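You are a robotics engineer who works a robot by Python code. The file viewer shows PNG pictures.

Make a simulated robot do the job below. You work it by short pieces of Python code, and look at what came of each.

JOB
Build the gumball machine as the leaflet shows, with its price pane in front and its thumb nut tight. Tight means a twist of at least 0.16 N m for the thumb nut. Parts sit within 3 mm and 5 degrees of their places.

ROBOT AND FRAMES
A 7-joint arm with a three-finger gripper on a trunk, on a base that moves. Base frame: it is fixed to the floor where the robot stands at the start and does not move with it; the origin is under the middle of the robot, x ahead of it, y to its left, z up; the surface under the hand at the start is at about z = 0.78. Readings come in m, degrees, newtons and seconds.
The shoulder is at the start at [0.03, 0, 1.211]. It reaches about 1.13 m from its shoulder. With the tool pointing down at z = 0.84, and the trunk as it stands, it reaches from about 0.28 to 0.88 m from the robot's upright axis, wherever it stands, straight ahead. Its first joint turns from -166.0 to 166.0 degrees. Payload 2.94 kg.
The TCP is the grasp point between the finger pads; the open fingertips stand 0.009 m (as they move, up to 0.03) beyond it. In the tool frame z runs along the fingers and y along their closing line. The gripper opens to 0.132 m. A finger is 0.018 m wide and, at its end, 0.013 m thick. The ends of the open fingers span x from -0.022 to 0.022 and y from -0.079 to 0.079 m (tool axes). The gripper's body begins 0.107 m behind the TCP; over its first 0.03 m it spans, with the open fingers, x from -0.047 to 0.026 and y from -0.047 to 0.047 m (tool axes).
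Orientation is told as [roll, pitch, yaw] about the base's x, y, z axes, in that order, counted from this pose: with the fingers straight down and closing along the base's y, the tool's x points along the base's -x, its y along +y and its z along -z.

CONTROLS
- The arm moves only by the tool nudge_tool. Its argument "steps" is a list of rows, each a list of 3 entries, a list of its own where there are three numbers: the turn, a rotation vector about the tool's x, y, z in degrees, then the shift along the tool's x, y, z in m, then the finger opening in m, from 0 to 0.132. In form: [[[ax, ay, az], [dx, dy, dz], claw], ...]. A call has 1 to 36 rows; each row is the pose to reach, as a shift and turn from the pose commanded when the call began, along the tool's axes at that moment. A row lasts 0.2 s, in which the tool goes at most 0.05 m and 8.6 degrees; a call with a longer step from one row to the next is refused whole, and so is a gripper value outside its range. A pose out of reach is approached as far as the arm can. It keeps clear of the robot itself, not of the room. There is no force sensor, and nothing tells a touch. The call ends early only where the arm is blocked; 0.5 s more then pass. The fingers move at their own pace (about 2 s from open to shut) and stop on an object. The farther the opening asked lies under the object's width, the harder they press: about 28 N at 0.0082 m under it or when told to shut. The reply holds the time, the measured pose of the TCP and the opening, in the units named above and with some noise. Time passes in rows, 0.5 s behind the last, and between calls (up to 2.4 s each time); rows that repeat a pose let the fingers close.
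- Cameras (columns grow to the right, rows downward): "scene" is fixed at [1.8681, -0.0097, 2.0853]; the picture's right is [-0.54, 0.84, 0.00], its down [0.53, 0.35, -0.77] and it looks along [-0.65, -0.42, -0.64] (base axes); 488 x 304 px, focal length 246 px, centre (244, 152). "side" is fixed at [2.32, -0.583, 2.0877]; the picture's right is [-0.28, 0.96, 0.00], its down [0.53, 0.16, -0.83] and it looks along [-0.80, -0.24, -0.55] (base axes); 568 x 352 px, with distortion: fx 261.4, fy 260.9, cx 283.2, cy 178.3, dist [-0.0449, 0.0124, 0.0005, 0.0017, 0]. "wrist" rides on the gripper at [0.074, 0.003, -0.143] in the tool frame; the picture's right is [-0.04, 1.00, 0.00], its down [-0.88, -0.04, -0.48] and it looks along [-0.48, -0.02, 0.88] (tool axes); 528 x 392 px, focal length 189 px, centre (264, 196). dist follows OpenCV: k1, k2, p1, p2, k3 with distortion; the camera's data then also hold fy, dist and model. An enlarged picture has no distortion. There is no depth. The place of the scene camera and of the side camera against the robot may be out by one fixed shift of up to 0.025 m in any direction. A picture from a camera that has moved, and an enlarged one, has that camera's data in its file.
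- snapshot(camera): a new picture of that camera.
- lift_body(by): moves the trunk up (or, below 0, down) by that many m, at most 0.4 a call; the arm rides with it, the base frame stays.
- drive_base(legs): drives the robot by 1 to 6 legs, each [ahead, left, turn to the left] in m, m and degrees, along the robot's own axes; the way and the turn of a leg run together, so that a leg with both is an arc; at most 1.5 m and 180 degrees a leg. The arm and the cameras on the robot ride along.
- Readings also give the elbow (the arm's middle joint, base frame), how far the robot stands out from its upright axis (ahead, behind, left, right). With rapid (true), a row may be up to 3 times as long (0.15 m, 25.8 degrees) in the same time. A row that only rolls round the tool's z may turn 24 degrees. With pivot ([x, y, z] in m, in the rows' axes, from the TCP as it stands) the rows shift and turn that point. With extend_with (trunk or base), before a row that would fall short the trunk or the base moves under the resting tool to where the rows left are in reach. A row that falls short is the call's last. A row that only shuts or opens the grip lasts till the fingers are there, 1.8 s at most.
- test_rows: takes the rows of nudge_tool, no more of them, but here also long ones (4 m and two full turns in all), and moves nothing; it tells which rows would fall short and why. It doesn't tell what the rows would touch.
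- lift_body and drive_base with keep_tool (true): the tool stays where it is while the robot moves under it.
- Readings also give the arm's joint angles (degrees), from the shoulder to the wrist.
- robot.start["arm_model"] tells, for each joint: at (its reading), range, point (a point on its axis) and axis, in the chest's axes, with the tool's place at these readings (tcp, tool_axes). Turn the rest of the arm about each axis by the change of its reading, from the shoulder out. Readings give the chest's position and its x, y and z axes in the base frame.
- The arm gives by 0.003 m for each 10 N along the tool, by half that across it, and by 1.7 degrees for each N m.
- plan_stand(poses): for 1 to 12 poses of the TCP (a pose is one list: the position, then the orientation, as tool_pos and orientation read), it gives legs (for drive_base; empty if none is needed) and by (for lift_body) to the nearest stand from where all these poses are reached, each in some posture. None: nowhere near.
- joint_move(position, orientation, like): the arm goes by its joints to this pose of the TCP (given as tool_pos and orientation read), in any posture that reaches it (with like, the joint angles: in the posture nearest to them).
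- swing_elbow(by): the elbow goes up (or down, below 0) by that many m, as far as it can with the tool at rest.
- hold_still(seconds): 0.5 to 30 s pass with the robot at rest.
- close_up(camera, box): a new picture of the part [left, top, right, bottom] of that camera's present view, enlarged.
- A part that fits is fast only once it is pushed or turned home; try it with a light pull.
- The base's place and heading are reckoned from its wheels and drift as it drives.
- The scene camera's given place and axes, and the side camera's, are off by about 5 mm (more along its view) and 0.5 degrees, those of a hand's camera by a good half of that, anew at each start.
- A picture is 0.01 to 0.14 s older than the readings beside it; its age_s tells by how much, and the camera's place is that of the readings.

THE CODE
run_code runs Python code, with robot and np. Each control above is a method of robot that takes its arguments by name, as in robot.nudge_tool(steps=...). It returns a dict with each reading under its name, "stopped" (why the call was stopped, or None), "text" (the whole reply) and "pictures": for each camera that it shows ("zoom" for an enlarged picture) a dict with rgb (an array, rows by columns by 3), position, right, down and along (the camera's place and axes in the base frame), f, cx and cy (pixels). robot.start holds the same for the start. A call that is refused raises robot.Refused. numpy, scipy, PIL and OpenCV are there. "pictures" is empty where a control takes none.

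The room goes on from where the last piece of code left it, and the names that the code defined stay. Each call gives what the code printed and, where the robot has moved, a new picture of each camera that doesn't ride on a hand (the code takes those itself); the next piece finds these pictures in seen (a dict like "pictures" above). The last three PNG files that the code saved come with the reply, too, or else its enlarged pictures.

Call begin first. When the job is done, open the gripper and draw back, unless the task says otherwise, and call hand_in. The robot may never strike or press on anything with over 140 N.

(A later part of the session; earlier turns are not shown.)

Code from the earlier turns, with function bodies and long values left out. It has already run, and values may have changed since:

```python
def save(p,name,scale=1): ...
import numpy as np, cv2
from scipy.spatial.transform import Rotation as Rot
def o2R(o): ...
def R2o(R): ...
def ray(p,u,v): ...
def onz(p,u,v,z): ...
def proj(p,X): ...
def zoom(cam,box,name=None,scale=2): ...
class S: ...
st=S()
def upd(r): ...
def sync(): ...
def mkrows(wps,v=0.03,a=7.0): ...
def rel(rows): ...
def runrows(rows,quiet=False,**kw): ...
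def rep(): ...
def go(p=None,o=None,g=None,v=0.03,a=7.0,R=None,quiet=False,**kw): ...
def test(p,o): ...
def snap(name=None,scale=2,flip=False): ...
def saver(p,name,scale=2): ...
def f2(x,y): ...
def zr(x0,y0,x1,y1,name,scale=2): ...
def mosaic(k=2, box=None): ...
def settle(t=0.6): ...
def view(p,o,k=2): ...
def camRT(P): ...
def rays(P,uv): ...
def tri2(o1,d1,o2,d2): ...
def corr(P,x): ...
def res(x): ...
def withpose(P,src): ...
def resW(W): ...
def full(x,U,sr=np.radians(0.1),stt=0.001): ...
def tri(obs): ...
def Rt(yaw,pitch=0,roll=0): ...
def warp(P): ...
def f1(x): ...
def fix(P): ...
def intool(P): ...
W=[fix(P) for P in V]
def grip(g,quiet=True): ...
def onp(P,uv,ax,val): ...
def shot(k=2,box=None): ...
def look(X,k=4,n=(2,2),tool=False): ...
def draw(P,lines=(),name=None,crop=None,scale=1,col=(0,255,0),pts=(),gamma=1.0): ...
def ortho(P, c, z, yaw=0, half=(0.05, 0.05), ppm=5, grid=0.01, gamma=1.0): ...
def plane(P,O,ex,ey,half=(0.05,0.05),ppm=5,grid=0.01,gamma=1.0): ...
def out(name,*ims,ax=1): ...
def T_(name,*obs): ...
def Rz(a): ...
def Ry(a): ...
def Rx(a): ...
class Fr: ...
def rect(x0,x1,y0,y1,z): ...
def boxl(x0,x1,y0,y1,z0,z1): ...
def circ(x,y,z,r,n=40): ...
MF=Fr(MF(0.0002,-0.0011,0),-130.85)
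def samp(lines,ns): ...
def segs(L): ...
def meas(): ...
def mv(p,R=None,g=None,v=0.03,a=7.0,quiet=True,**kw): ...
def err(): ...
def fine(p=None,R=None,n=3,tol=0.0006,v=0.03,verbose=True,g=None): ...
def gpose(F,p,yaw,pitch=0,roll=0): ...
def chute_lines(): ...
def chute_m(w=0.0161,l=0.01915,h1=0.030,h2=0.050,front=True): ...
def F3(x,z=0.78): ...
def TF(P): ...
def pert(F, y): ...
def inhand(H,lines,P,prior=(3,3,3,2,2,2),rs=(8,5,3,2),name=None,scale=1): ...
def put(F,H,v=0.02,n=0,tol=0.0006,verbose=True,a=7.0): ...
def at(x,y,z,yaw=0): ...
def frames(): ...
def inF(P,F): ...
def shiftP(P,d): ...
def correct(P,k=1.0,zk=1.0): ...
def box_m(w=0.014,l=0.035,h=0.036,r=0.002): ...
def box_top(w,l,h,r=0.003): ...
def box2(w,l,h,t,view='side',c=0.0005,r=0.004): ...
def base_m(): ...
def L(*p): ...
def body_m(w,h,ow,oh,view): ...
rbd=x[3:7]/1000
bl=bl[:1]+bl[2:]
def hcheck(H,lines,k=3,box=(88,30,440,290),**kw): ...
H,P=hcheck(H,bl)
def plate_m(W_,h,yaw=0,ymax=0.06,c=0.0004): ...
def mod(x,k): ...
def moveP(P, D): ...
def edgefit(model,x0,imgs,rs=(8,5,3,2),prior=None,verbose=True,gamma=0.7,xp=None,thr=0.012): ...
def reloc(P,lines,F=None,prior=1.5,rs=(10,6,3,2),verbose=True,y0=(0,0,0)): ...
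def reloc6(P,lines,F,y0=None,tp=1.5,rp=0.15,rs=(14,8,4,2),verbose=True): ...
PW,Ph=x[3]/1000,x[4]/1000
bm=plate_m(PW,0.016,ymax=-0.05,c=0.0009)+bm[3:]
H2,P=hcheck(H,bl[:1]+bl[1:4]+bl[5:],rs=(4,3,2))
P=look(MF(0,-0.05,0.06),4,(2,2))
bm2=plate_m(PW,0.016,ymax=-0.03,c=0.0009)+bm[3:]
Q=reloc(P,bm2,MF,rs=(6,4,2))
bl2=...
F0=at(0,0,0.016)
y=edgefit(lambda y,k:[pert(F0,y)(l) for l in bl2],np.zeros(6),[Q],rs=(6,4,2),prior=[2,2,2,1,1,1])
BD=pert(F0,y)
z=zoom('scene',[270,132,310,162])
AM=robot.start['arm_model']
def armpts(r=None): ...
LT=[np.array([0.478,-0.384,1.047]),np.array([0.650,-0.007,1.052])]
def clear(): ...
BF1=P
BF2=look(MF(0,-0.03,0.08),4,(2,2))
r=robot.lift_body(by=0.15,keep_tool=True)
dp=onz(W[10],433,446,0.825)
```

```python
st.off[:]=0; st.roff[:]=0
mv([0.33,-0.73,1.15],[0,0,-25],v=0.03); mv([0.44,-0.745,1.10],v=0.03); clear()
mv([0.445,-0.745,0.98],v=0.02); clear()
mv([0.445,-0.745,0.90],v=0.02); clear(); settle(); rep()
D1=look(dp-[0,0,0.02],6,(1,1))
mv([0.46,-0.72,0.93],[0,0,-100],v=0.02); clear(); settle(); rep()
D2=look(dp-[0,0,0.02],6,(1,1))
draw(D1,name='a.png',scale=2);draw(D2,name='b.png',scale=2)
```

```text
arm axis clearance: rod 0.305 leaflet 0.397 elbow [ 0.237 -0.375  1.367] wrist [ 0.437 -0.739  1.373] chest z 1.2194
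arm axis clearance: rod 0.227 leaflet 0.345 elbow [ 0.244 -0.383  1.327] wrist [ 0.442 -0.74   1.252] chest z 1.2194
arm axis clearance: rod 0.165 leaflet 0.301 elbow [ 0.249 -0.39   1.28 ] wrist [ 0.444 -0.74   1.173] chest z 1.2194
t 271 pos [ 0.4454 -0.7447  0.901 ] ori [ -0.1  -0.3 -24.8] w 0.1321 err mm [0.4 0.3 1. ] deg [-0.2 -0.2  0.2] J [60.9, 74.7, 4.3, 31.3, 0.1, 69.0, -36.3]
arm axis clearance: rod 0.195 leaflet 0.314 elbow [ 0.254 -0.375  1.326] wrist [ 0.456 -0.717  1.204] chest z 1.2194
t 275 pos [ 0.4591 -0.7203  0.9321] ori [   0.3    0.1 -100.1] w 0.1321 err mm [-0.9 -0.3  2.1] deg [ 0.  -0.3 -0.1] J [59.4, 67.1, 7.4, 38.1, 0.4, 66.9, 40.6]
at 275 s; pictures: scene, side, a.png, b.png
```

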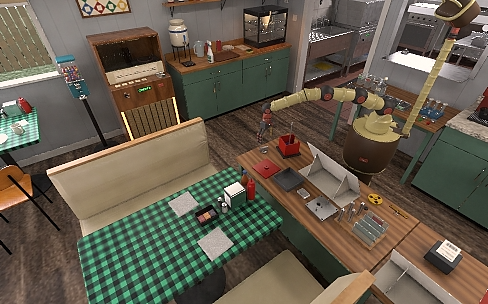

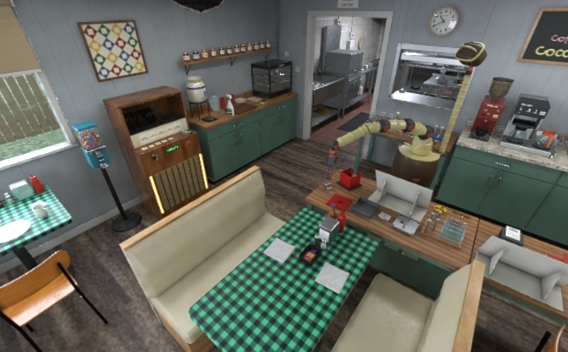

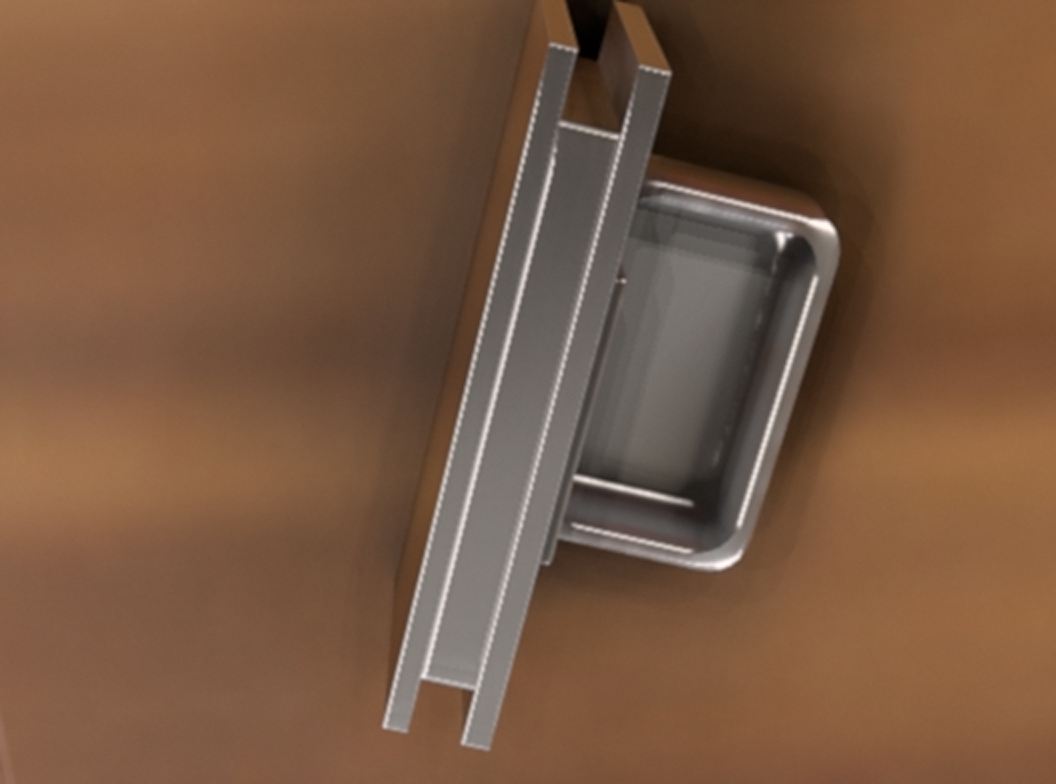

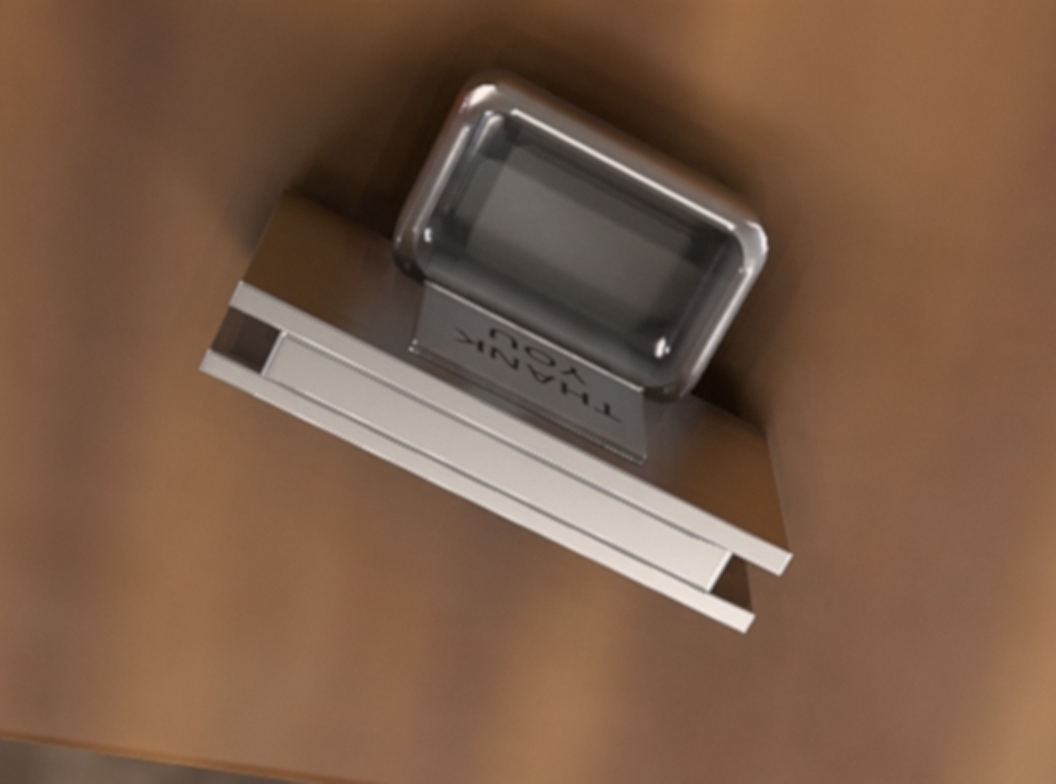

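```python
a=[(550,44),(578,51),(640,65),(672,73),(558,122),(619,138),(383,728),(408,733),(462,745),(490,751),(421,678),(473,690)]
b=[(199,370),(210,350),(229,303),(241,281),(261,372),(281,330),(746,634),(756,614),(781,576),(794,555),(708,592),(732,553)]
X=np.array([tri([(D1,np.array(p)/2),(D2,np.array(q)/2)])[0] for p,q in zip(a,b)])
ax=X[:4].mean(0)-X[6:10].mean(0); yaw=np.degrees(np.arctan2(ax[1],ax[0])); c=X.mean(0)
DP=Fr([c[0],c[1],0.78],yaw)
if DP.inv(X[3])[1]>0: DP=Fr(DP.p,yaw+180)
print(DP); print((DP.inv(X)*1000).round(1))
print(onz(D2,287/2,190/2,0.78),DP.inv(onz(D2,287/2,190/2,0.78)), DP.inv(tri([(D1,(551/2,563/2)),(D2,(644/2,462/2))])[0]))
def bodyfit(w,h,ow,t,k):
    c=.0004
    if k==0: return [L(-w,-w+c,.02,-w,-w+c,h-.01),L(w,-w+c,.02,w,-w+c,h-.01),L(-w+c,-w+.003,h-c,-w+c,0.02,h-c),L(w-c,-w+.003,h-c,w-c,0.02,h-c),L(-ow,-w+t-c,.03,-ow,-w+t-c,h-.03),L(ow,-w+t-c,.03,ow,-w+t-c,h-.03),L(-ow-.002,-w+t-c,h-c,-w+.008,-w+t-c,h-c),L(ow+.002,-w+t-c,h-c,w-.008,-w+t-c,h-c)]
    return [L(w-c,w,.02,w-c,w,h-.01),L(w-.003,w,h-c,-w+.003,w,h-c),L(-w+c,-w+.003,h-c,-w+c,w-.003,h-c),L(w-.003,-w,h-c,ow+.002,-w,h-c),L(-w+.003,-w,h-c,-ow-.002,-w,h-c),L(w-t+c,-w+.008,h-c,w-t+c,w-.008,h-c),L(w-.008,-w+t,h-c,ow+.002,-w+t,h-c)]
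Q1=reloc(BF1,bm2,MF,rs=(4,2)); Q2=reloc(BF2,plate_m(PW,.016,90,ymax=-0.06,c=.0009)[:2]+[L(.07,-PW+.0005,.0155,-.07,-PW+.0005,.0155)],MF,rs=(4,2))
def mod(x,k): return [(MF*Fr([x[0]/1000,x[1]/1000,0.016],x[2]))(l) for l in bodyfit(*(x[3:7]/1000),k)]
x=edgefit(mod,[0,-1,0,63,110,30.3,5],[Q1,Q2],rs=(5,3,2),prior=[2,2,1,1,2,2,2])
BD=MF*Fr([x[0]/1000,x[1]/1000,0.016],x[2]); bw,bh,bow,bt=x[3:7]/1000
out('a.png',draw(Q1,mod(x,0),crop=(230,250,830,700),gamma=0.7),draw(Q2,mod(x,1),crop=(270,160,670,590),gamma=0.7,scale=1.3))
```

```text
Fr([ 442.6 -738.1  780. ] mm, rpy [  0.     0.   139.53])
[[ 37.1   5.8  45. ]
 [ 37.    3.1  44.7]
 [ 37.1  -3.1  44.5]
 [ 37.1  -6.2  44.6]
 [ 30.3   3.2  43.9]
 [ 30.3  -2.9  44.6]
 [-37.1   5.9  44.3]
 [-37.    3.   44.1]
 [-37.   -3.   44.4]
 [-37.1  -6.2  44.4]
 [-30.2   3.1  44.3]
 [-30.3  -2.7  44.1]]
[ 0.4183 -0.7102  0.78  ] [ 0.0366 -0.0055  0.    ] [-0.0152 -0.0076  0.0419]
fit [-0.53  0.2  -0.25] med px 0.22 inl 0.93 n 138
fit [-0.73 -1.68 -0.73] med px 0.13 inl 0.95 n 78
fit [  0.69   0.23  -0.06  63.32 108.84  31.04   5.8 ] med px 0.30 inl 0.87 n 343
at 275 s; pictures: a.png
```

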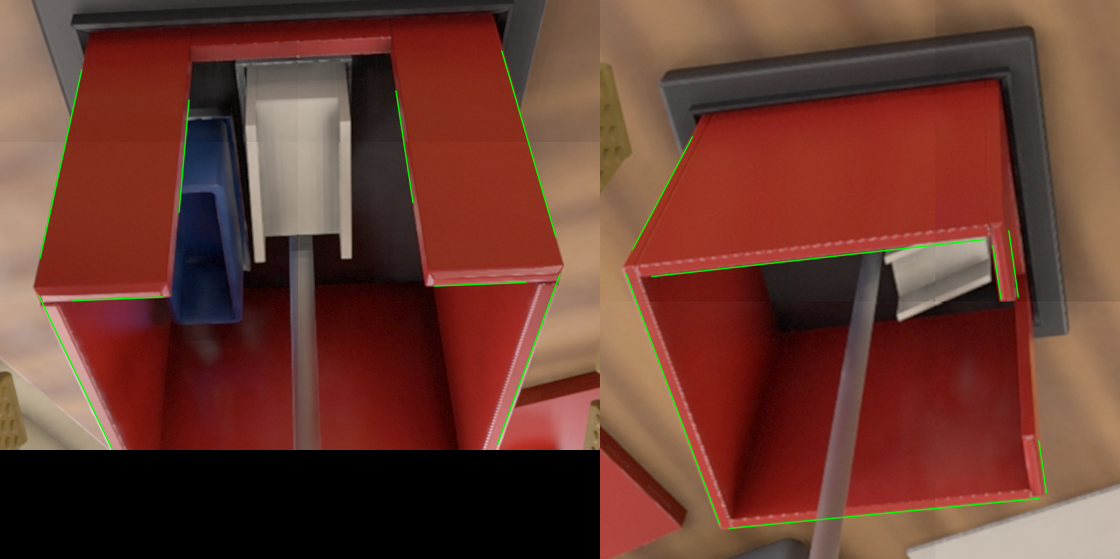

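```python
def door_m(h=0.0443):
    o=[]
    for y in (-.006,.006): o.append(L(.037,y,h,0.02,y,h)); o.append(L(.037,y,0.002,.037,y,h))
    for y in (-.003,.003): o.append(L(.037,y,0.002,.037,y,h)); o.append(L(.037,y,h,.0303,y,h))
    o+=[L(.037,-.006,h,.037,-.003,h),L(.037,.006,h,.037,.003,h),L(.0303,-.003,h,.0303,.003,h),L(.037,-.006,0,.037,-.003,0),L(.037,.006,0,.037,.003,0)]
    return o
def door_top(h=0.0443):
    return [L(.037,y,h,-.037,y,h) for y in (-.006,.006)]+[L(s*.037,t*.006,h,s*.037,t*.003,h) for s in (-1,1) for t in (-1,1)]+[L(s*.0303,-.003,h,s*.0303,.003,h) for s in (-1,1)]
gp,gR=gpose(DP,[0.006,-0.0007,0.058],180,-15); print(R2o(gR))
mv(gp+[0,0,0.08],gR,v=0.02,g=0.032); clear()
fine(gp+[0,0,0.03],gR,v=0.012,n=1); clear()
P=look(DP(0,0,0.025),6,(1,2)); Q=reloc(P,door_m()+door_top(),DP,rs=(8,4,2)); correct(Q)
draw(Q,[DP(l) for l in door_m()+door_top()],'a.png')
```

```text
[  0.     -15.     -40.4726]
arm axis clearance: rod 0.151 leaflet 0.325 elbow [ 0.218 -0.361  1.385] wrist [ 0.385 -0.683  1.183] chest z 1.2194
  e [-0.2  1.1  2.4] [-0.24  0.01 -0.15]
  e [ 0.1 -1.2 -0.3] [ 0.1  -0.24  0.27]
arm axis clearance: rod 0.124 leaflet 0.301 elbow [ 0.223 -0.373  1.348] wrist [ 0.383 -0.687  1.129] chest z 1.2194
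fit [ 0.85 -0.17 -0.84] med px 0.41 inl 0.78 n 231
  vis err (M) [ 0.43  1.59 -1.17]
at 281 s; pictures: scene, side, a.png
```

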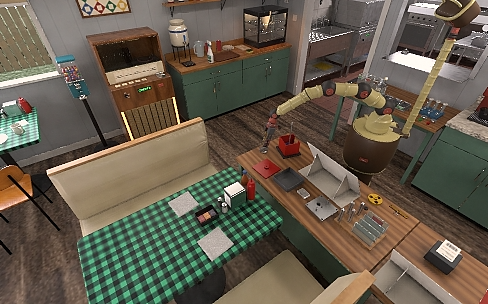

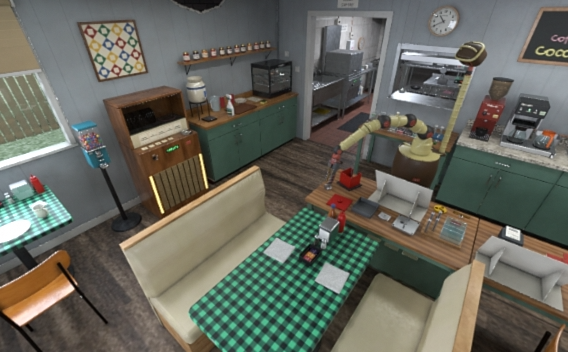

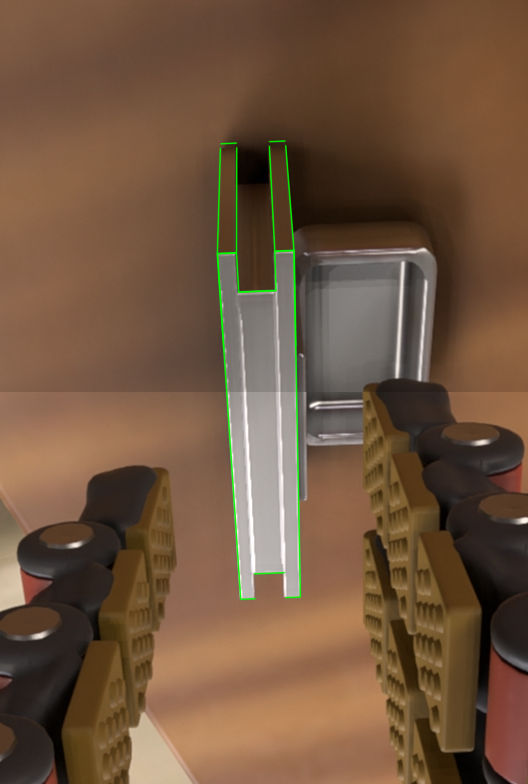

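```python
mv(gp,v=0.006); clear(); 
P=look(DP(0,0,0.025),6,(1,2)); Q=reloc(P,door_m()+door_top(),DP,rs=(8,4,2)); print(TF(Q).I()*DP)
a1=draw(Q,[DP(l) for l in door_m()+door_top()])
grip(0.0,False)
H=TF(Q).I()*DP
mv(st.tp+[0,0,0.03],v=0.008)
P=look(H(0,0,0.025),6,(1,2),tool=True); H=inhand(H,door_m()+door_top()[2:],P,prior=(1,1.5,1,2,1,2)); print(H)
out('a.png',a1,draw(intool(P),[H(l) for l in door_m()+door_top()]))
```

```text
arm axis clearance: rod 0.104 leaflet 0.290 elbow [ 0.224 -0.378  1.33 ] wrist [ 0.382 -0.686  1.101] chest z 1.2194
fit [ 0.71  0.29 -0.35] med px 0.34 inl 0.84 n 253
Fr([ 9.  -0.9 57.7] mm, rpy [-179.64   15.14    0.3 ])
t 284 pos [ 0.4375 -0.7346  0.8377] ori [  0.3 -15.1 -40.4] w 0.0140 err mm [-0.2 -1.2  0.9] deg [-0.1 -0.2  0. ] J [63.0, 60.0, 19.8, 49.2, 10.1, 37.2, -30.1]
fit [-0.44 -0.26 -0.08 -0.65  0.08  0.75] med px 0.41 inl 0.80 n 173
Fr([ 8.6 -0.6 57.9] mm, rpy [179.51  15.06  -0.47])
at 285 s; pictures: scene, side, a.png
```

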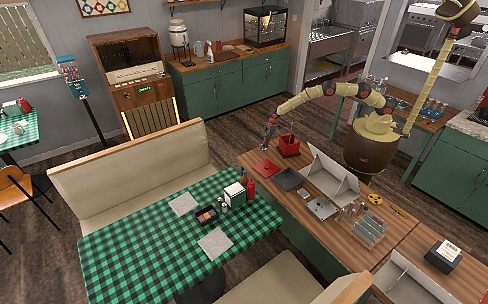

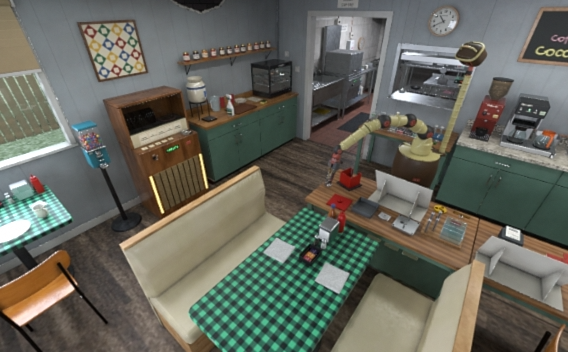

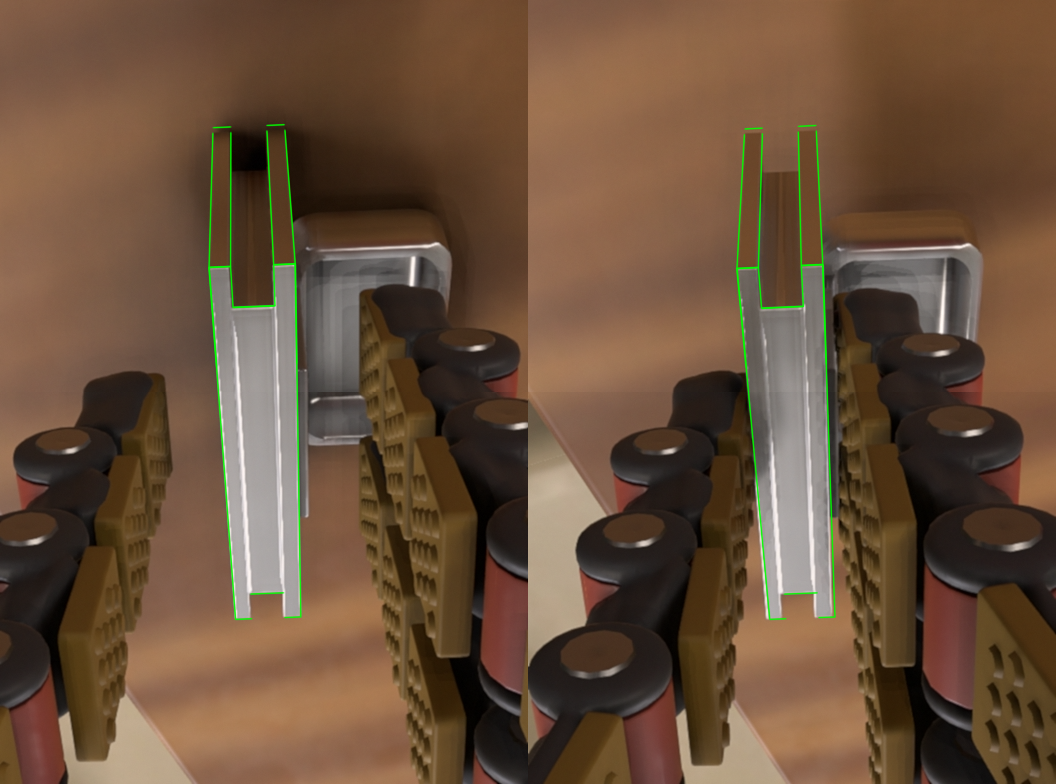

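```python
mv(st.tp+[0,0,0.30],v=0.03)
put(at(0.03,-0.10,0.34),H,v=0.03,a=6); rep()
st.off[:]=0; st.roff[:]=0
SL=BD*Fr([0,-bw+bt/2,0],0); print(MF.I()*SL)
put(SL*Fr([0,-0.03,0.16],0),H,v=0.025); clear()
put(SL*Fr([0,0,0.128],0),H,v=0.01,n=1); rep()
P=look(SL(0.03,0,0.11),6,(1,2)); H=inhand(H,door_m()+door_top()[2:],P,prior=(1,1.5,1,1,1,1))
wl=[BD(l) for l in [L(bw-.003,-bw,bh,bow+.002,-bw,bh),L(bw-.008,-bw+bt,bh,bow+.002,-bw+bt,bh),L(bw-bt,-bw+.008,bh,bw-bt,-0.02,bh),L(bw,-bw,bh-.003,bw,-bw,0.02),L(bow,-bw,bh,bow,-bw+bt,bh),L(bw,-bw,bh,bw,-0.02,bh)]]
z=zoom('scene',[270,112,310,152])
out('a.png',draw(P,wl+[((TF(P)*H)(l),(255,255,0)) for l in door_m()+door_top()]),draw(z,scale=1.3))
```

```text
t 291 pos [ 0.2355 -0.5229  1.1772] ori [ -0.8 -15.5  49.1] w 0.0140 err mm [-1.6  1.4  0.3] deg [-0.2 -0.6  0. ] J [74.8, 12.0, 22.9, 83.4, 14.0, 70.2, -129.5]
Fr([  0.6 -60.2  16. ] mm, rpy [ 0.    0.   -0.06])
arm axis clearance: rod 0.175 leaflet 0.340 elbow [ 0.115 -0.258  1.545] wrist [ 0.214 -0.559  1.277] chest z 1.2195
  e [0.2 0.3 2.9] [ 0.07 -0.38  0.21]
  e [-0.9  0.6 -0.2] [-0.11  0.09 -0.25]
t 296 pos [ 0.2855 -0.5281  0.9823] ori [ -0.4 -14.9  48.4] w 0.0140 err mm [-1.5  0.5  3. ] deg [-0.1 -0.3 -0.1] J [70.2, 23.8, 31.4, 81.8, 17.2, 51.0, -130.3]
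fit [-0.37 -0.04  0.41 -0.2   0.63 -0.03] med px 0.50 inl 0.68 n 173
at 296 s; pictures: scene, side, a.png
```

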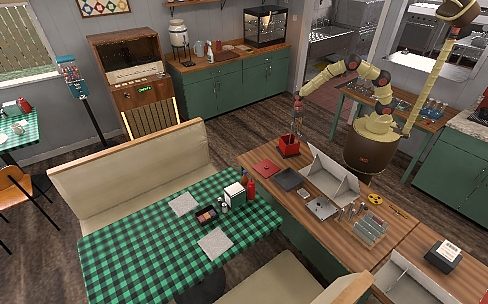

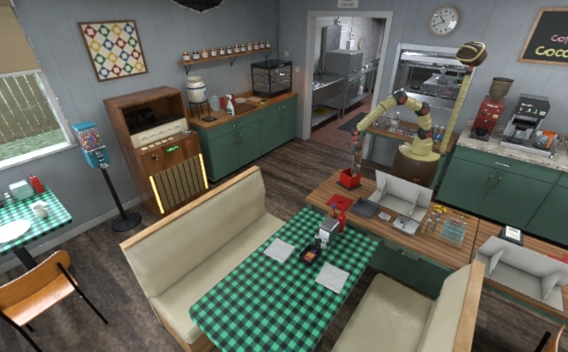

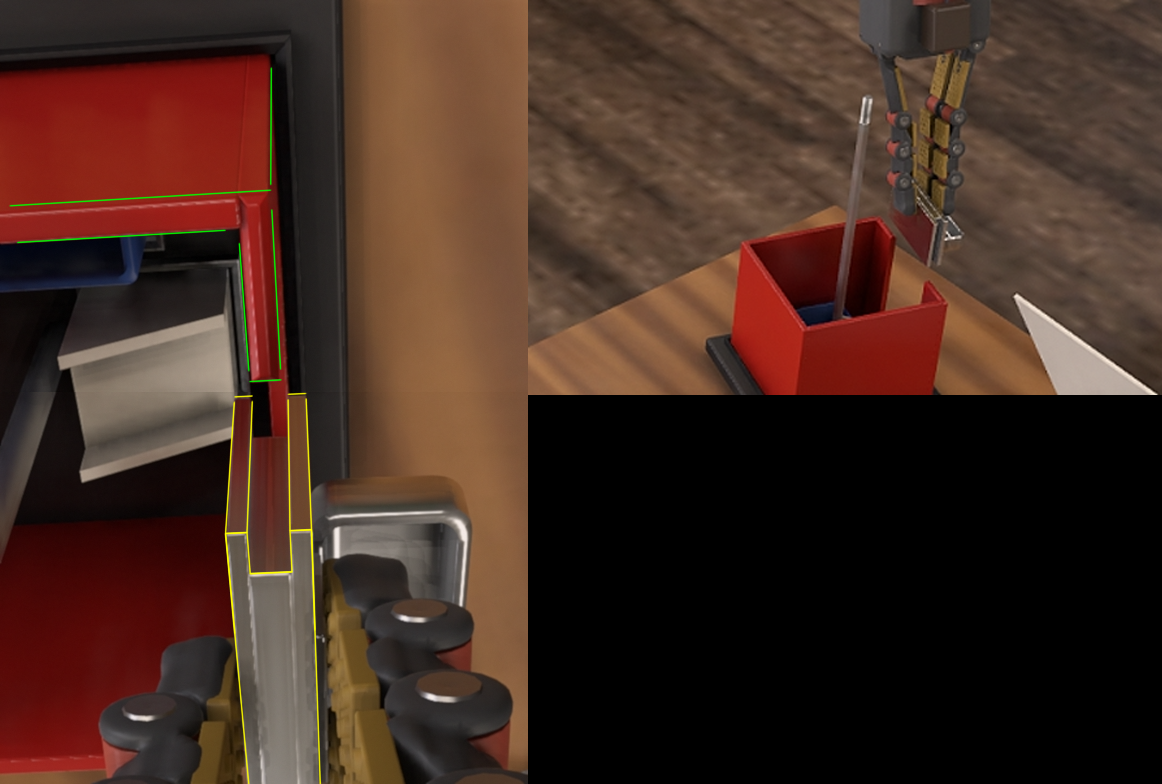

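```python
Qs=inF(P,SL)
out('a.png',draw(P,crop=(200,170,330,440),scale=3,gamma=0.7),plane(P,SL(0.04,0,bh-0.001),-SL.R[:,1],SL.R[:,0],(0.012,0.028),14,0.002,gamma=0.7),plane(P,(TF(P)*H)(0.035,0,0),-SL.R[:,1],SL.R[:,0],(0.012,0.012),14,0.002,gamma=0.7))
print(SL.I()*TF(P)*H, Qs['position'])
```

```text
Fr([ -0.1  -1.1 128.1] mm, rpy [-0.19  0.49 -0.27]) [ 0.1202 -0.0066  0.3109]
at 296 s; pictures: a.png
```

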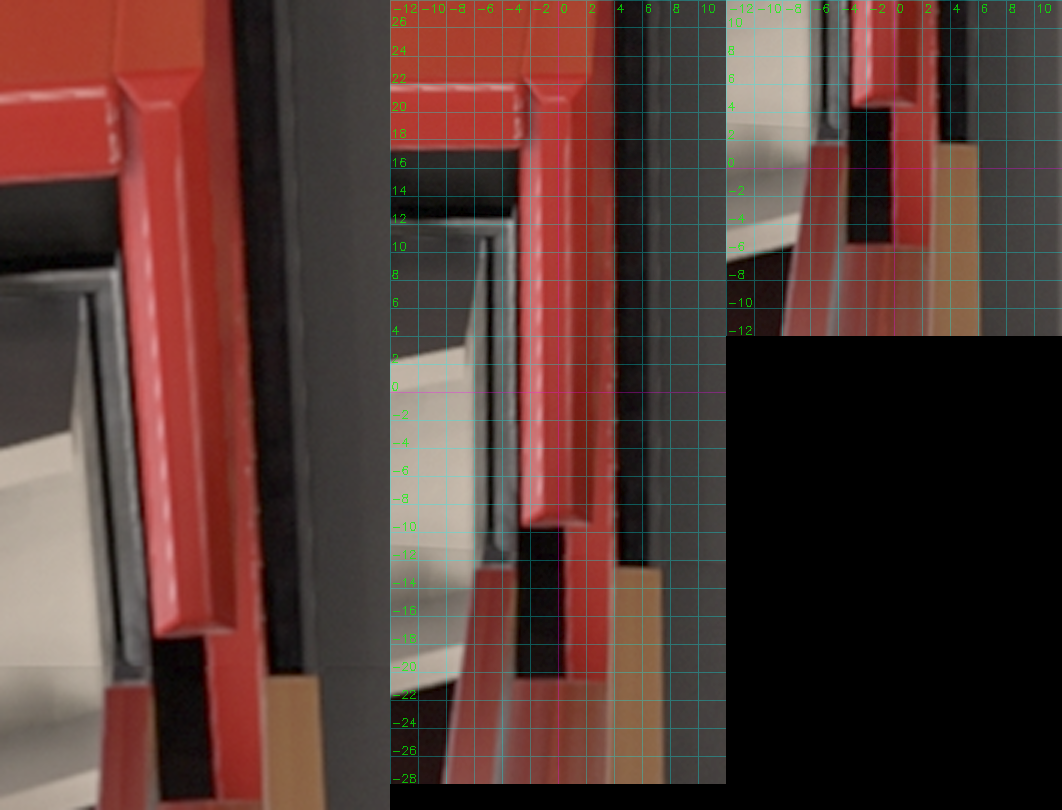

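```python
bh=0.1095
wl=[L(.033,.0025,bh-.0015,.056,.0025,bh-.0015),L(.033,-.0025,bh-.0015,.06,-.0025,bh-.0015),L(.031,-.002,bh-.0015,.031,.002,bh-.0015),L(.058,.005,bh,.058,.03,bh),L(.063,.005,bh,.063,.03,bh)]
Q=reloc(P,wl,SL,rs=(3,2),prior=0.7); print(SL.I()*TF(Q)*H)
def servo(Q,F,H,k=1.0):
    # correct offsets so that part (H in tool) would sit at F
    T=F*H.I(); e=Q['Tp']-T.p; er=Rot.from_matrix(Q['TR']@T.R.T).as_rotvec()
    # command actually given
    st.off=st.off*(1-k)+k*(st.cp-Q['Tp']); st.roff=st.roff*(1-k*0.7)+k*0.7*Rot.from_matrix(st.cR@Q['TR'].T).as_rotvec()
servo(Q,SL,H)
put(SL*Fr([0,0,bh+0.003],0),H,v=0.005)
P=look(SL(0.03,0,0.11),6,(1,2)); Q=reloc(P,wl[:2]+wl[3:],SL,rs=(6,3,2),prior=0.7); print(SL.I()*TF(Q)*H)
out('a.png',draw(Q,[SL(l) for l in wl]+[((TF(Q)*H)(l),(255,255,0)) for l in door_m()],crop=(150,170,400,470),scale=2,gamma=0.7),plane(Q,SL(0.04,0,bh-0.001),-SL.R[:,1],SL.R[:,0],(0.012,0.024),12,0.002,gamma=0.7))
```

```text
fit [-0.23 -0.2  -0.05] med px 0.49 inl 0.71 n 100
Fr([  0.2  -1.1 128.1] mm, rpy [-0.19  0.49 -0.27])
fit [-0.78 -0.26 -0.14] med px 0.52 inl 0.83 n 102
Fr([  0.1   0.3 112.6] mm, rpy [-0.   -0.08 -0.38])
at 297 s; pictures: scene, side, a.png
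```

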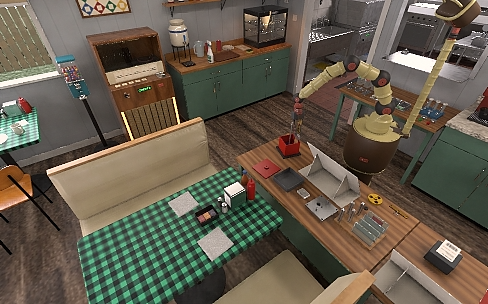

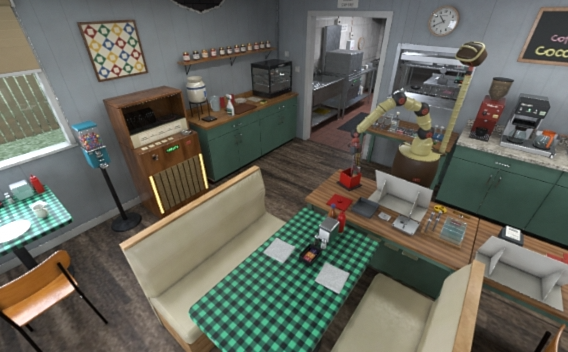

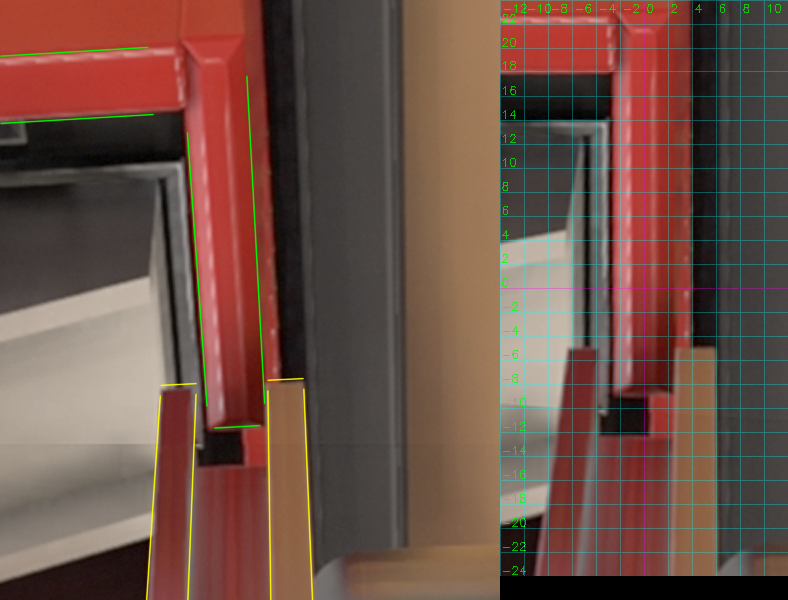

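```python
def down(F,H,zs,v=0.003,lim=0.002,xy=True):
    for z in zs:
        put(F*Fr([0,0,z],0),H,v=v); T=meas(); e=(T.p-st.tp)@F.R
        print('z %.4f err'%z,(e*1000).round(1),np.degrees(Rot.from_matrix(T.R@st.tR.T).as_rotvec()).round(1),'w',st.w)
        if e[2]>lim: return False
        if xy: st.off=st.off-0.4*(F.R@(e*[1,1,0]))
    return True
servo(Q,SL,H,0.5)
ok=down(SL,H,[0.104,0.095,0.075,0.05,0.03,0.018],v=0.004,lim=0.0025)
P=look(SL(0.03,0,0.07),6,(1,2)); H2=inhand(H,door_m()[1::2]+door_top()[2:],P,prior=(1,1,1,1,1,1),rs=(4,2))
z=zoom('scene',[270,112,310,152])
out('a.png',draw(P,[SL(l) for l in wl]+[((TF(P)*H)(l),(255,255,0)) for l in door_m()+door_top()],gamma=0.7),draw(z,scale=1.3))
```

```text
z 0.1040 err [-0.2  0.3 -2.7] [0.  0.2 0.2] w 0.014
z 0.0950 err [-1.   1.  -0.7] [0.1 0.3 0.3] w 0.014
z 0.0750 err [ 0.7  0.1 -2.7] [-0.1  0.2  0.1] w 0.014
z 0.0500 err [-0.7  0.6 -0.3] [0.1 0.2 0.3] w 0.014
z 0.0300 err [ 0.1  0.1 -1.9] [-0.   0.2  0.1] w 0.014
z 0.0180 err [-0.3 -0.1 -0.5] [-0.   0.1  0.2] w 0.014
fit [ 0.82  0.16 -0.01  0.18 -0.74 -0.1 ] med px 0.78 inl 0.51 n 83
at 305 s; pictures: scene, side, a.png
```

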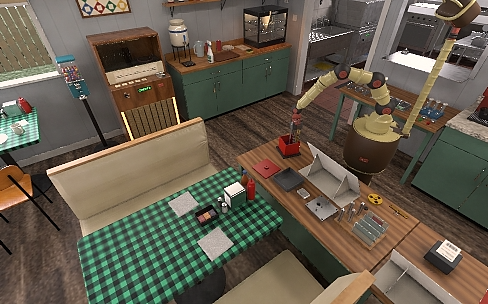

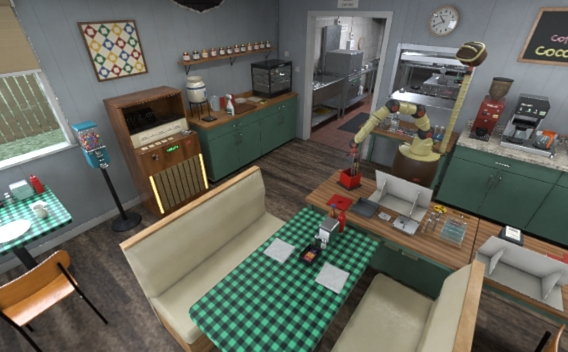

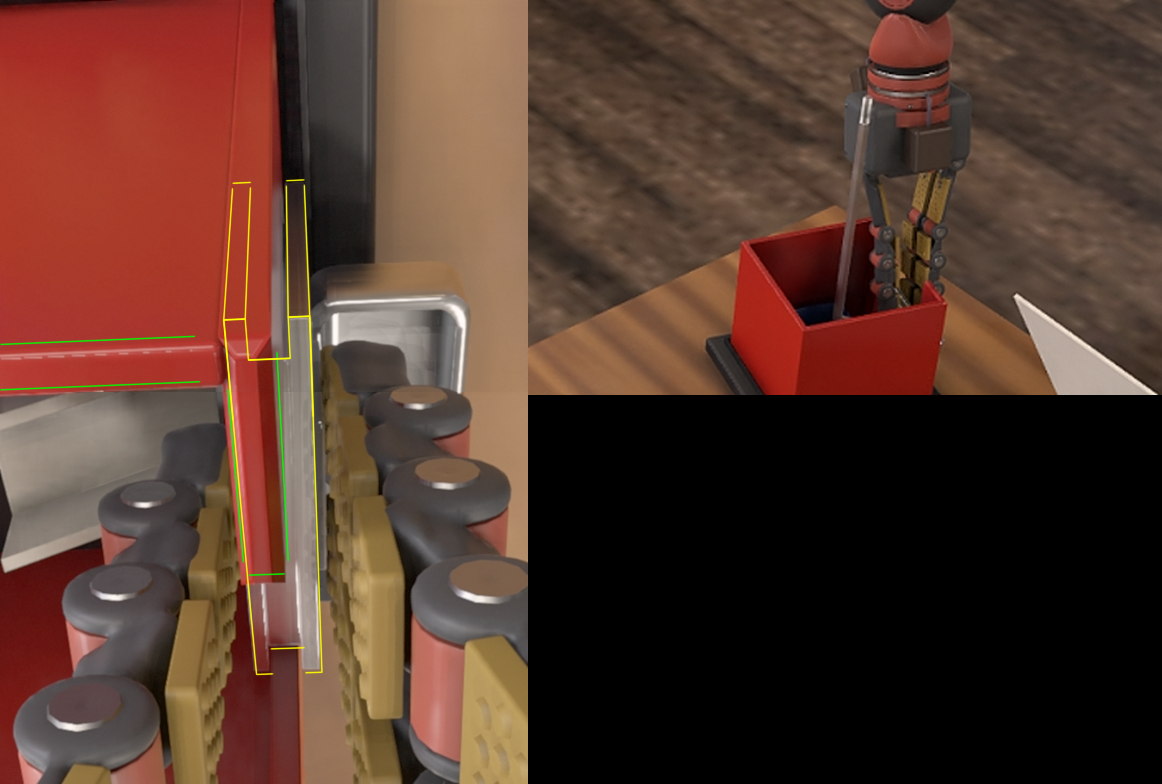

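```python
down(SL,H,[0.0145,0.012],v=0.002,lim=0.005)
grip(0.024); mv(st.tp+[0,0,0.09],v=0.012); mv(st.tp+MF.R@[0,-0.04,0.04],v=0.015)
mv(MF(0,-0.15,0.17),MF.R@o2R([0,-10,90]),v=0.02,a=5,g=0.09); settle(); rep()
P=look(MF(0,-0.06,0.06),6,(2,2)); Q=reloc(P,bm2,MF,rs=(8,4,2))
DS=SL*Fr([0,0,0.0135],0)
y=edgefit(lambda y,k:[pert(DS,y)(l) for l in door_top()[:1]+[L(-.03,.006,.0443,.03,.006,.0443),L(-.037,-.006,0,-.037,-.006,.0443),L(.037,-.006,0,.037,-.006,.0443),L(-.037,-.006,0,-.022,-.006,0),L(.037,-.006,0,.022,-.006,0)]],np.zeros(6),[Q],prior=[1,.3,3,.3,1,.3],rs=(8,4,2))
draw(Q,[MF(l) for l in bm2]+[pert(DS,y)(l) for l in door_top()+door_m()]+[SL(L(-.031,-.0025,.0135,.031,-.0025,.0135))],'a.png',gamma=0.7,crop=(150,50,900,700))
```

```text
z 0.0145 err [ 0.1 -0.1 -1. ] [-0.   0.2  0.2] w 0.014
z 0.0120 err [-0.   0.1  0.6] [0.1 0.1 0.3] w 0.014
t 316 pos [ 0.2245 -0.4649  0.9474] ori [ -0.1  -9.9 -40.8] w 0.0895 err mm [-0.2  0.4  0. ] deg [-0.  -0.2 -0.1] J [70.0, 11.8, 35.4, 106.3, 15.4, 18.2, -43.5]
fit [-0.97  0.39 -0.01] med px 0.35 inl 0.77 n 131
fit [ 0.18 -0.09 -0.6  -0.06  0.04  0.02] med px 0.42 inl 0.55 n 125
at 316 s; pictures: scene, side, a.png
```

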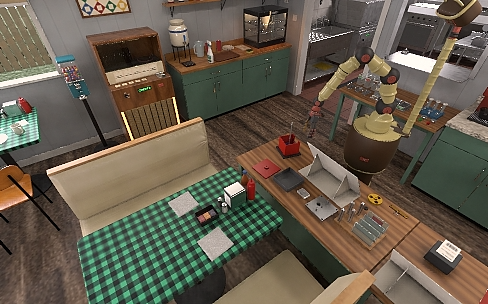

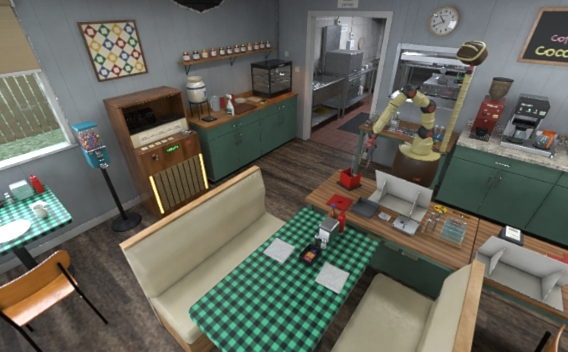

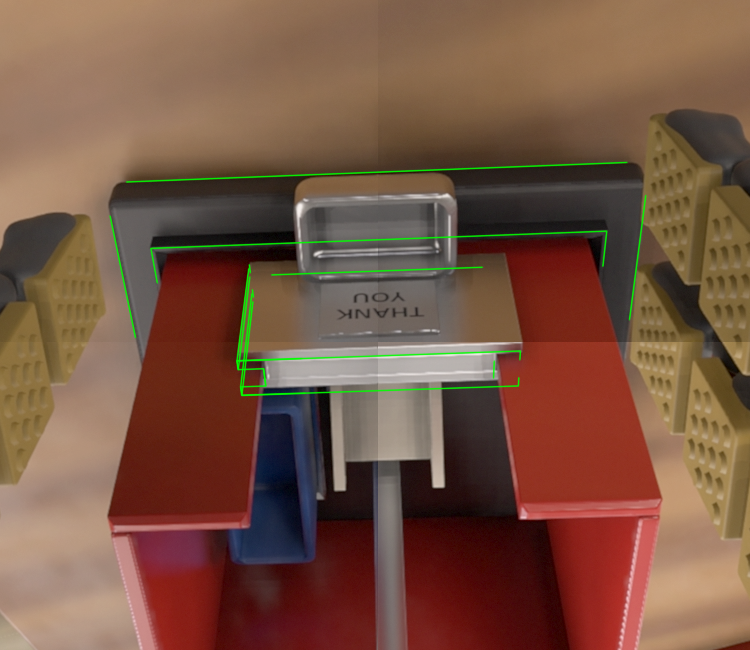

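```python
Qs=inF(Q,SL); print(onp(Qs,(150+238,50+352),1,-0.006),onp(Qs,(150+522,50+343),1,-0.006),onp(Qs,(150+507,50+254),1,-0.006))
cp0=tri([(W[10],(765,153)),(W[7],(784,59)),(W[3],(256,231))]); print(cp0)
dk0=tri([(W[10],(869,22)),(W[2],(405,497))]); print(dk0)
st.off[:]=0; st.roff[:]=0
mv(MF(0,-0.15,0.38),[0,0,-30],v=0.035,g=0.132)
mv([0.55,-0.33,1.16],[0,0,-25],v=0.035); mv([0.71,-0.26,1.13],v=0.035); mv([0.72,-0.265,0.93],v=0.025); clear(); settle()
K1=look(cp0[0],6,(1,1)); K1w=shot(2)
mv([0.72,-0.265,0.95],[0,0,-115],v=0.025); clear(); settle()
K2=look(cp0[0],6,(1,1))
draw(K1,name='a.png',scale=2);draw(K2,name='b.png',scale=2); draw(K1w,name='c.png',crop=(0,0,1056,600))
```

```text
[ 0.0373 -0.006   0.0535] [-0.0376 -0.006   0.0539] [-0.0381 -0.006   0.0122]
(array([ 0.716 , -0.2746,  0.8151]), [0.3, 1.5, 1.1])
(array([ 0.7668, -0.1297,  0.8022]), [0.6, 0.4])
arm axis clearance: rod 0.489 leaflet 0.186 elbow [ 0.395 -0.136  1.431] wrist [ 0.718 -0.26   1.202] chest z 1.2252
arm axis clearance: rod 0.490 leaflet 0.198 elbow [ 0.39  -0.136  1.441] wrist [ 0.719 -0.264  1.222] chest z 1.2246
at 330 s; pictures: scene, side, a.png, b.png, c.png
```

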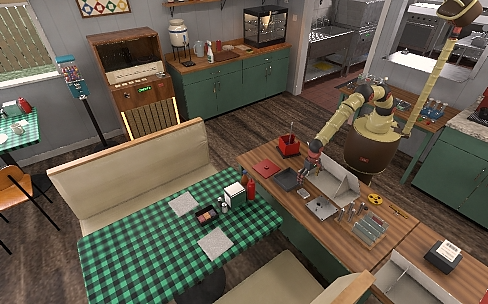

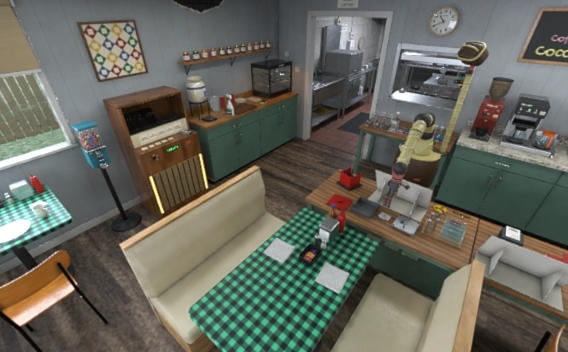

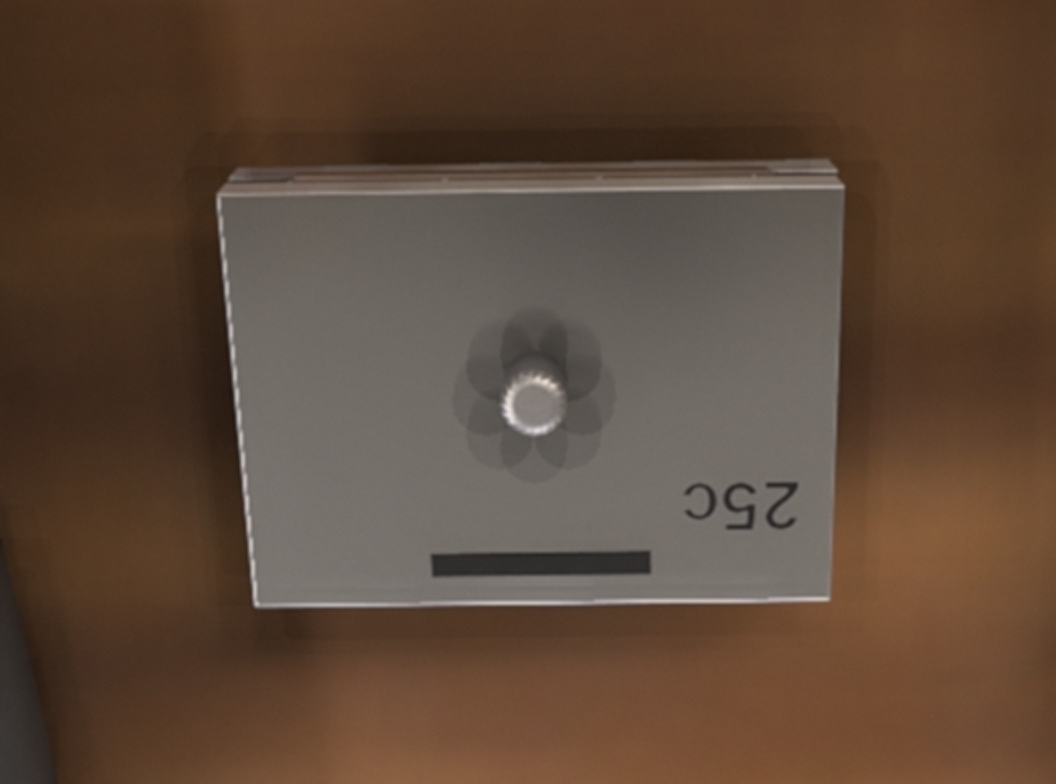

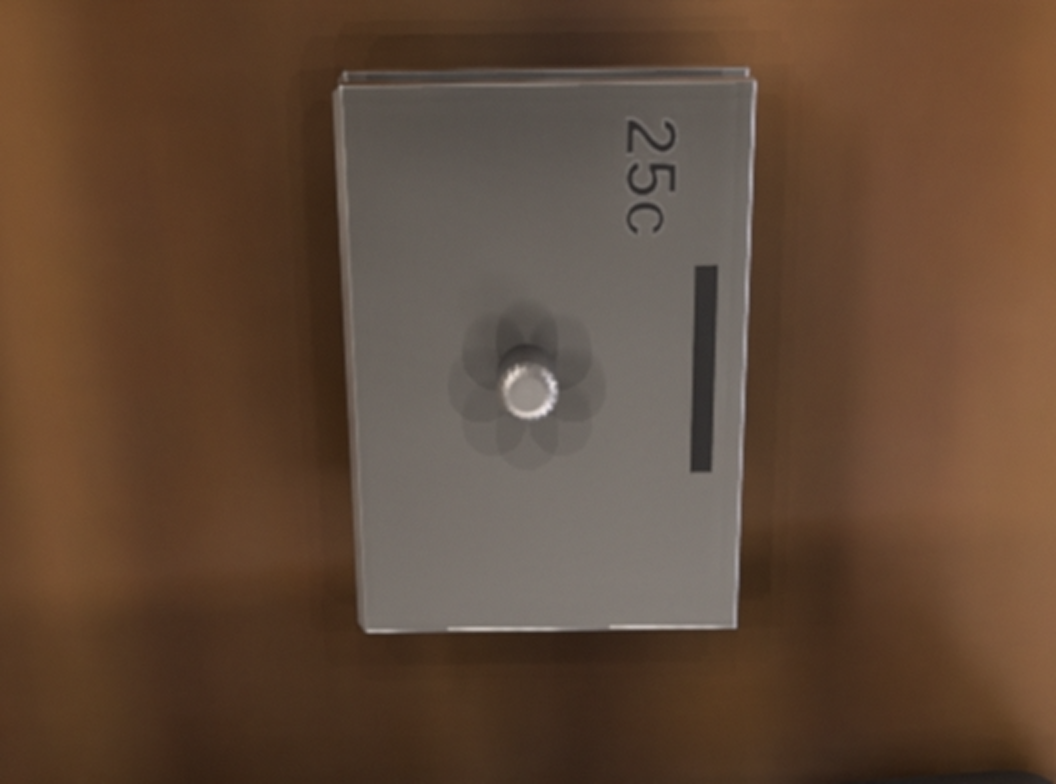

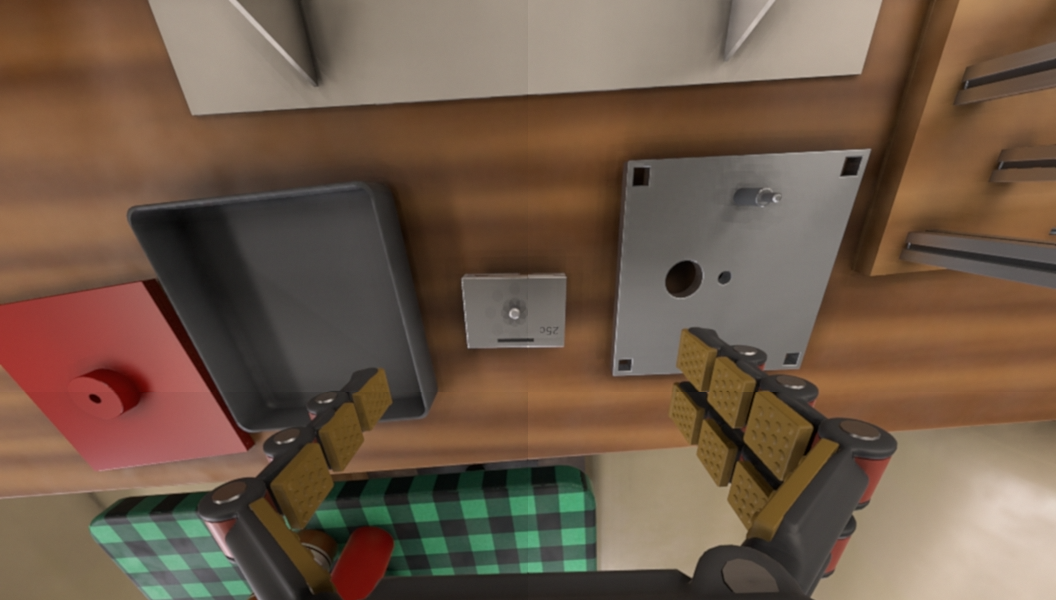

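```python
a=[(218,195),(845,186),(830,601),(254,607),(534,403),(432,555),(651,551),(651,573),(433,577),(829,159)]
b=[(362,633),(334,88),(756,80),(738,629),(529,390),(690,472),(696,266),(718,265),(712,472),(343,71)]
TT=[tri([(K1,np.array(p)/2),(K2,np.array(q)/2)]) for p,q in zip(a,b)]; X=np.array([t[0] for t in TT]); print([t[1][0] for t in TT])
ax=X[0]+X[3]-X[1]-X[2]; yaw=np.degrees(np.arctan2(ax[1],ax[0])); c=X[:4].mean(0)
KL=Fr([c[0],c[1],0.78],yaw); print(KL); print((KL.inv(X)*1000).round(1))
print('tray',[KL.inv(onz(K1w,*p,0.82)).round(3) for p in [(370,183),(420,415)]],'deck',[KL.inv(onz(K1w,*p,0.79)).round(3) for p in [(628,160),(613,376)]],'card',[KL.inv(onz(K1w,*p,0.782)).round(3) for p in [(192,115),(862,74),(318,85),(727,58)]],'edge',KL.inv(onz(K1w,528,455,0.78)), 'leaf top',KL.inv(LT))
mv([0.76,-0.14,0.97],[0,0,-115],v=0.025); clear(); settle()
E2=look(dk0[0],4,(2,2)); draw(E2,name='a.png',crop=(200,100,860,700))
```

```text
[0.1, 0.1, 0.2, 0.8, 0.3, 0.4, 0.7, 0.4, 0.4, 0.2]
Fr([ 719.6 -275.7  780. ] mm, rpy [   0.      0.   -116.59])
[[ 36.5 -26.4  28.1]
 [-37.1 -26.3  28.5]
 [-37.   26.3  26.5]
 [ 37.6  26.4  25.9]
 [ -0.   -2.6  34.4]
 [ 13.9  19.1  27.2]
 [-13.9  19.3  26.5]
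 [-13.9  22.2  26.5]
 [ 14.   22.1  27.2]
 [-36.5 -26.3  12.5]]
tray [array([ 0.084, -0.086,  0.04 ]), array([0.079, 0.078, 0.04 ])] deck [array([-0.077, -0.097,  0.01 ]), array([-0.081,  0.06 ,  0.01 ])] card [array([ 0.205, -0.127,  0.002]), array([-0.218, -0.141,  0.002]), array([ 0.119, -0.141,  0.002]), array([-0.133, -0.15 ,  0.002])] edge [-0.0072  0.151   0.    ] leaf top [[ 0.205  -0.1675  0.267 ]
 [-0.2091 -0.1825  0.272 ]]
arm axis clearance: rod 0.600 leaflet 0.196 elbow [ 0.405 -0.067  1.452] wrist [ 0.758 -0.135  1.245] chest z 1.2258
at 332 s; pictures: scene, side, a.png
```

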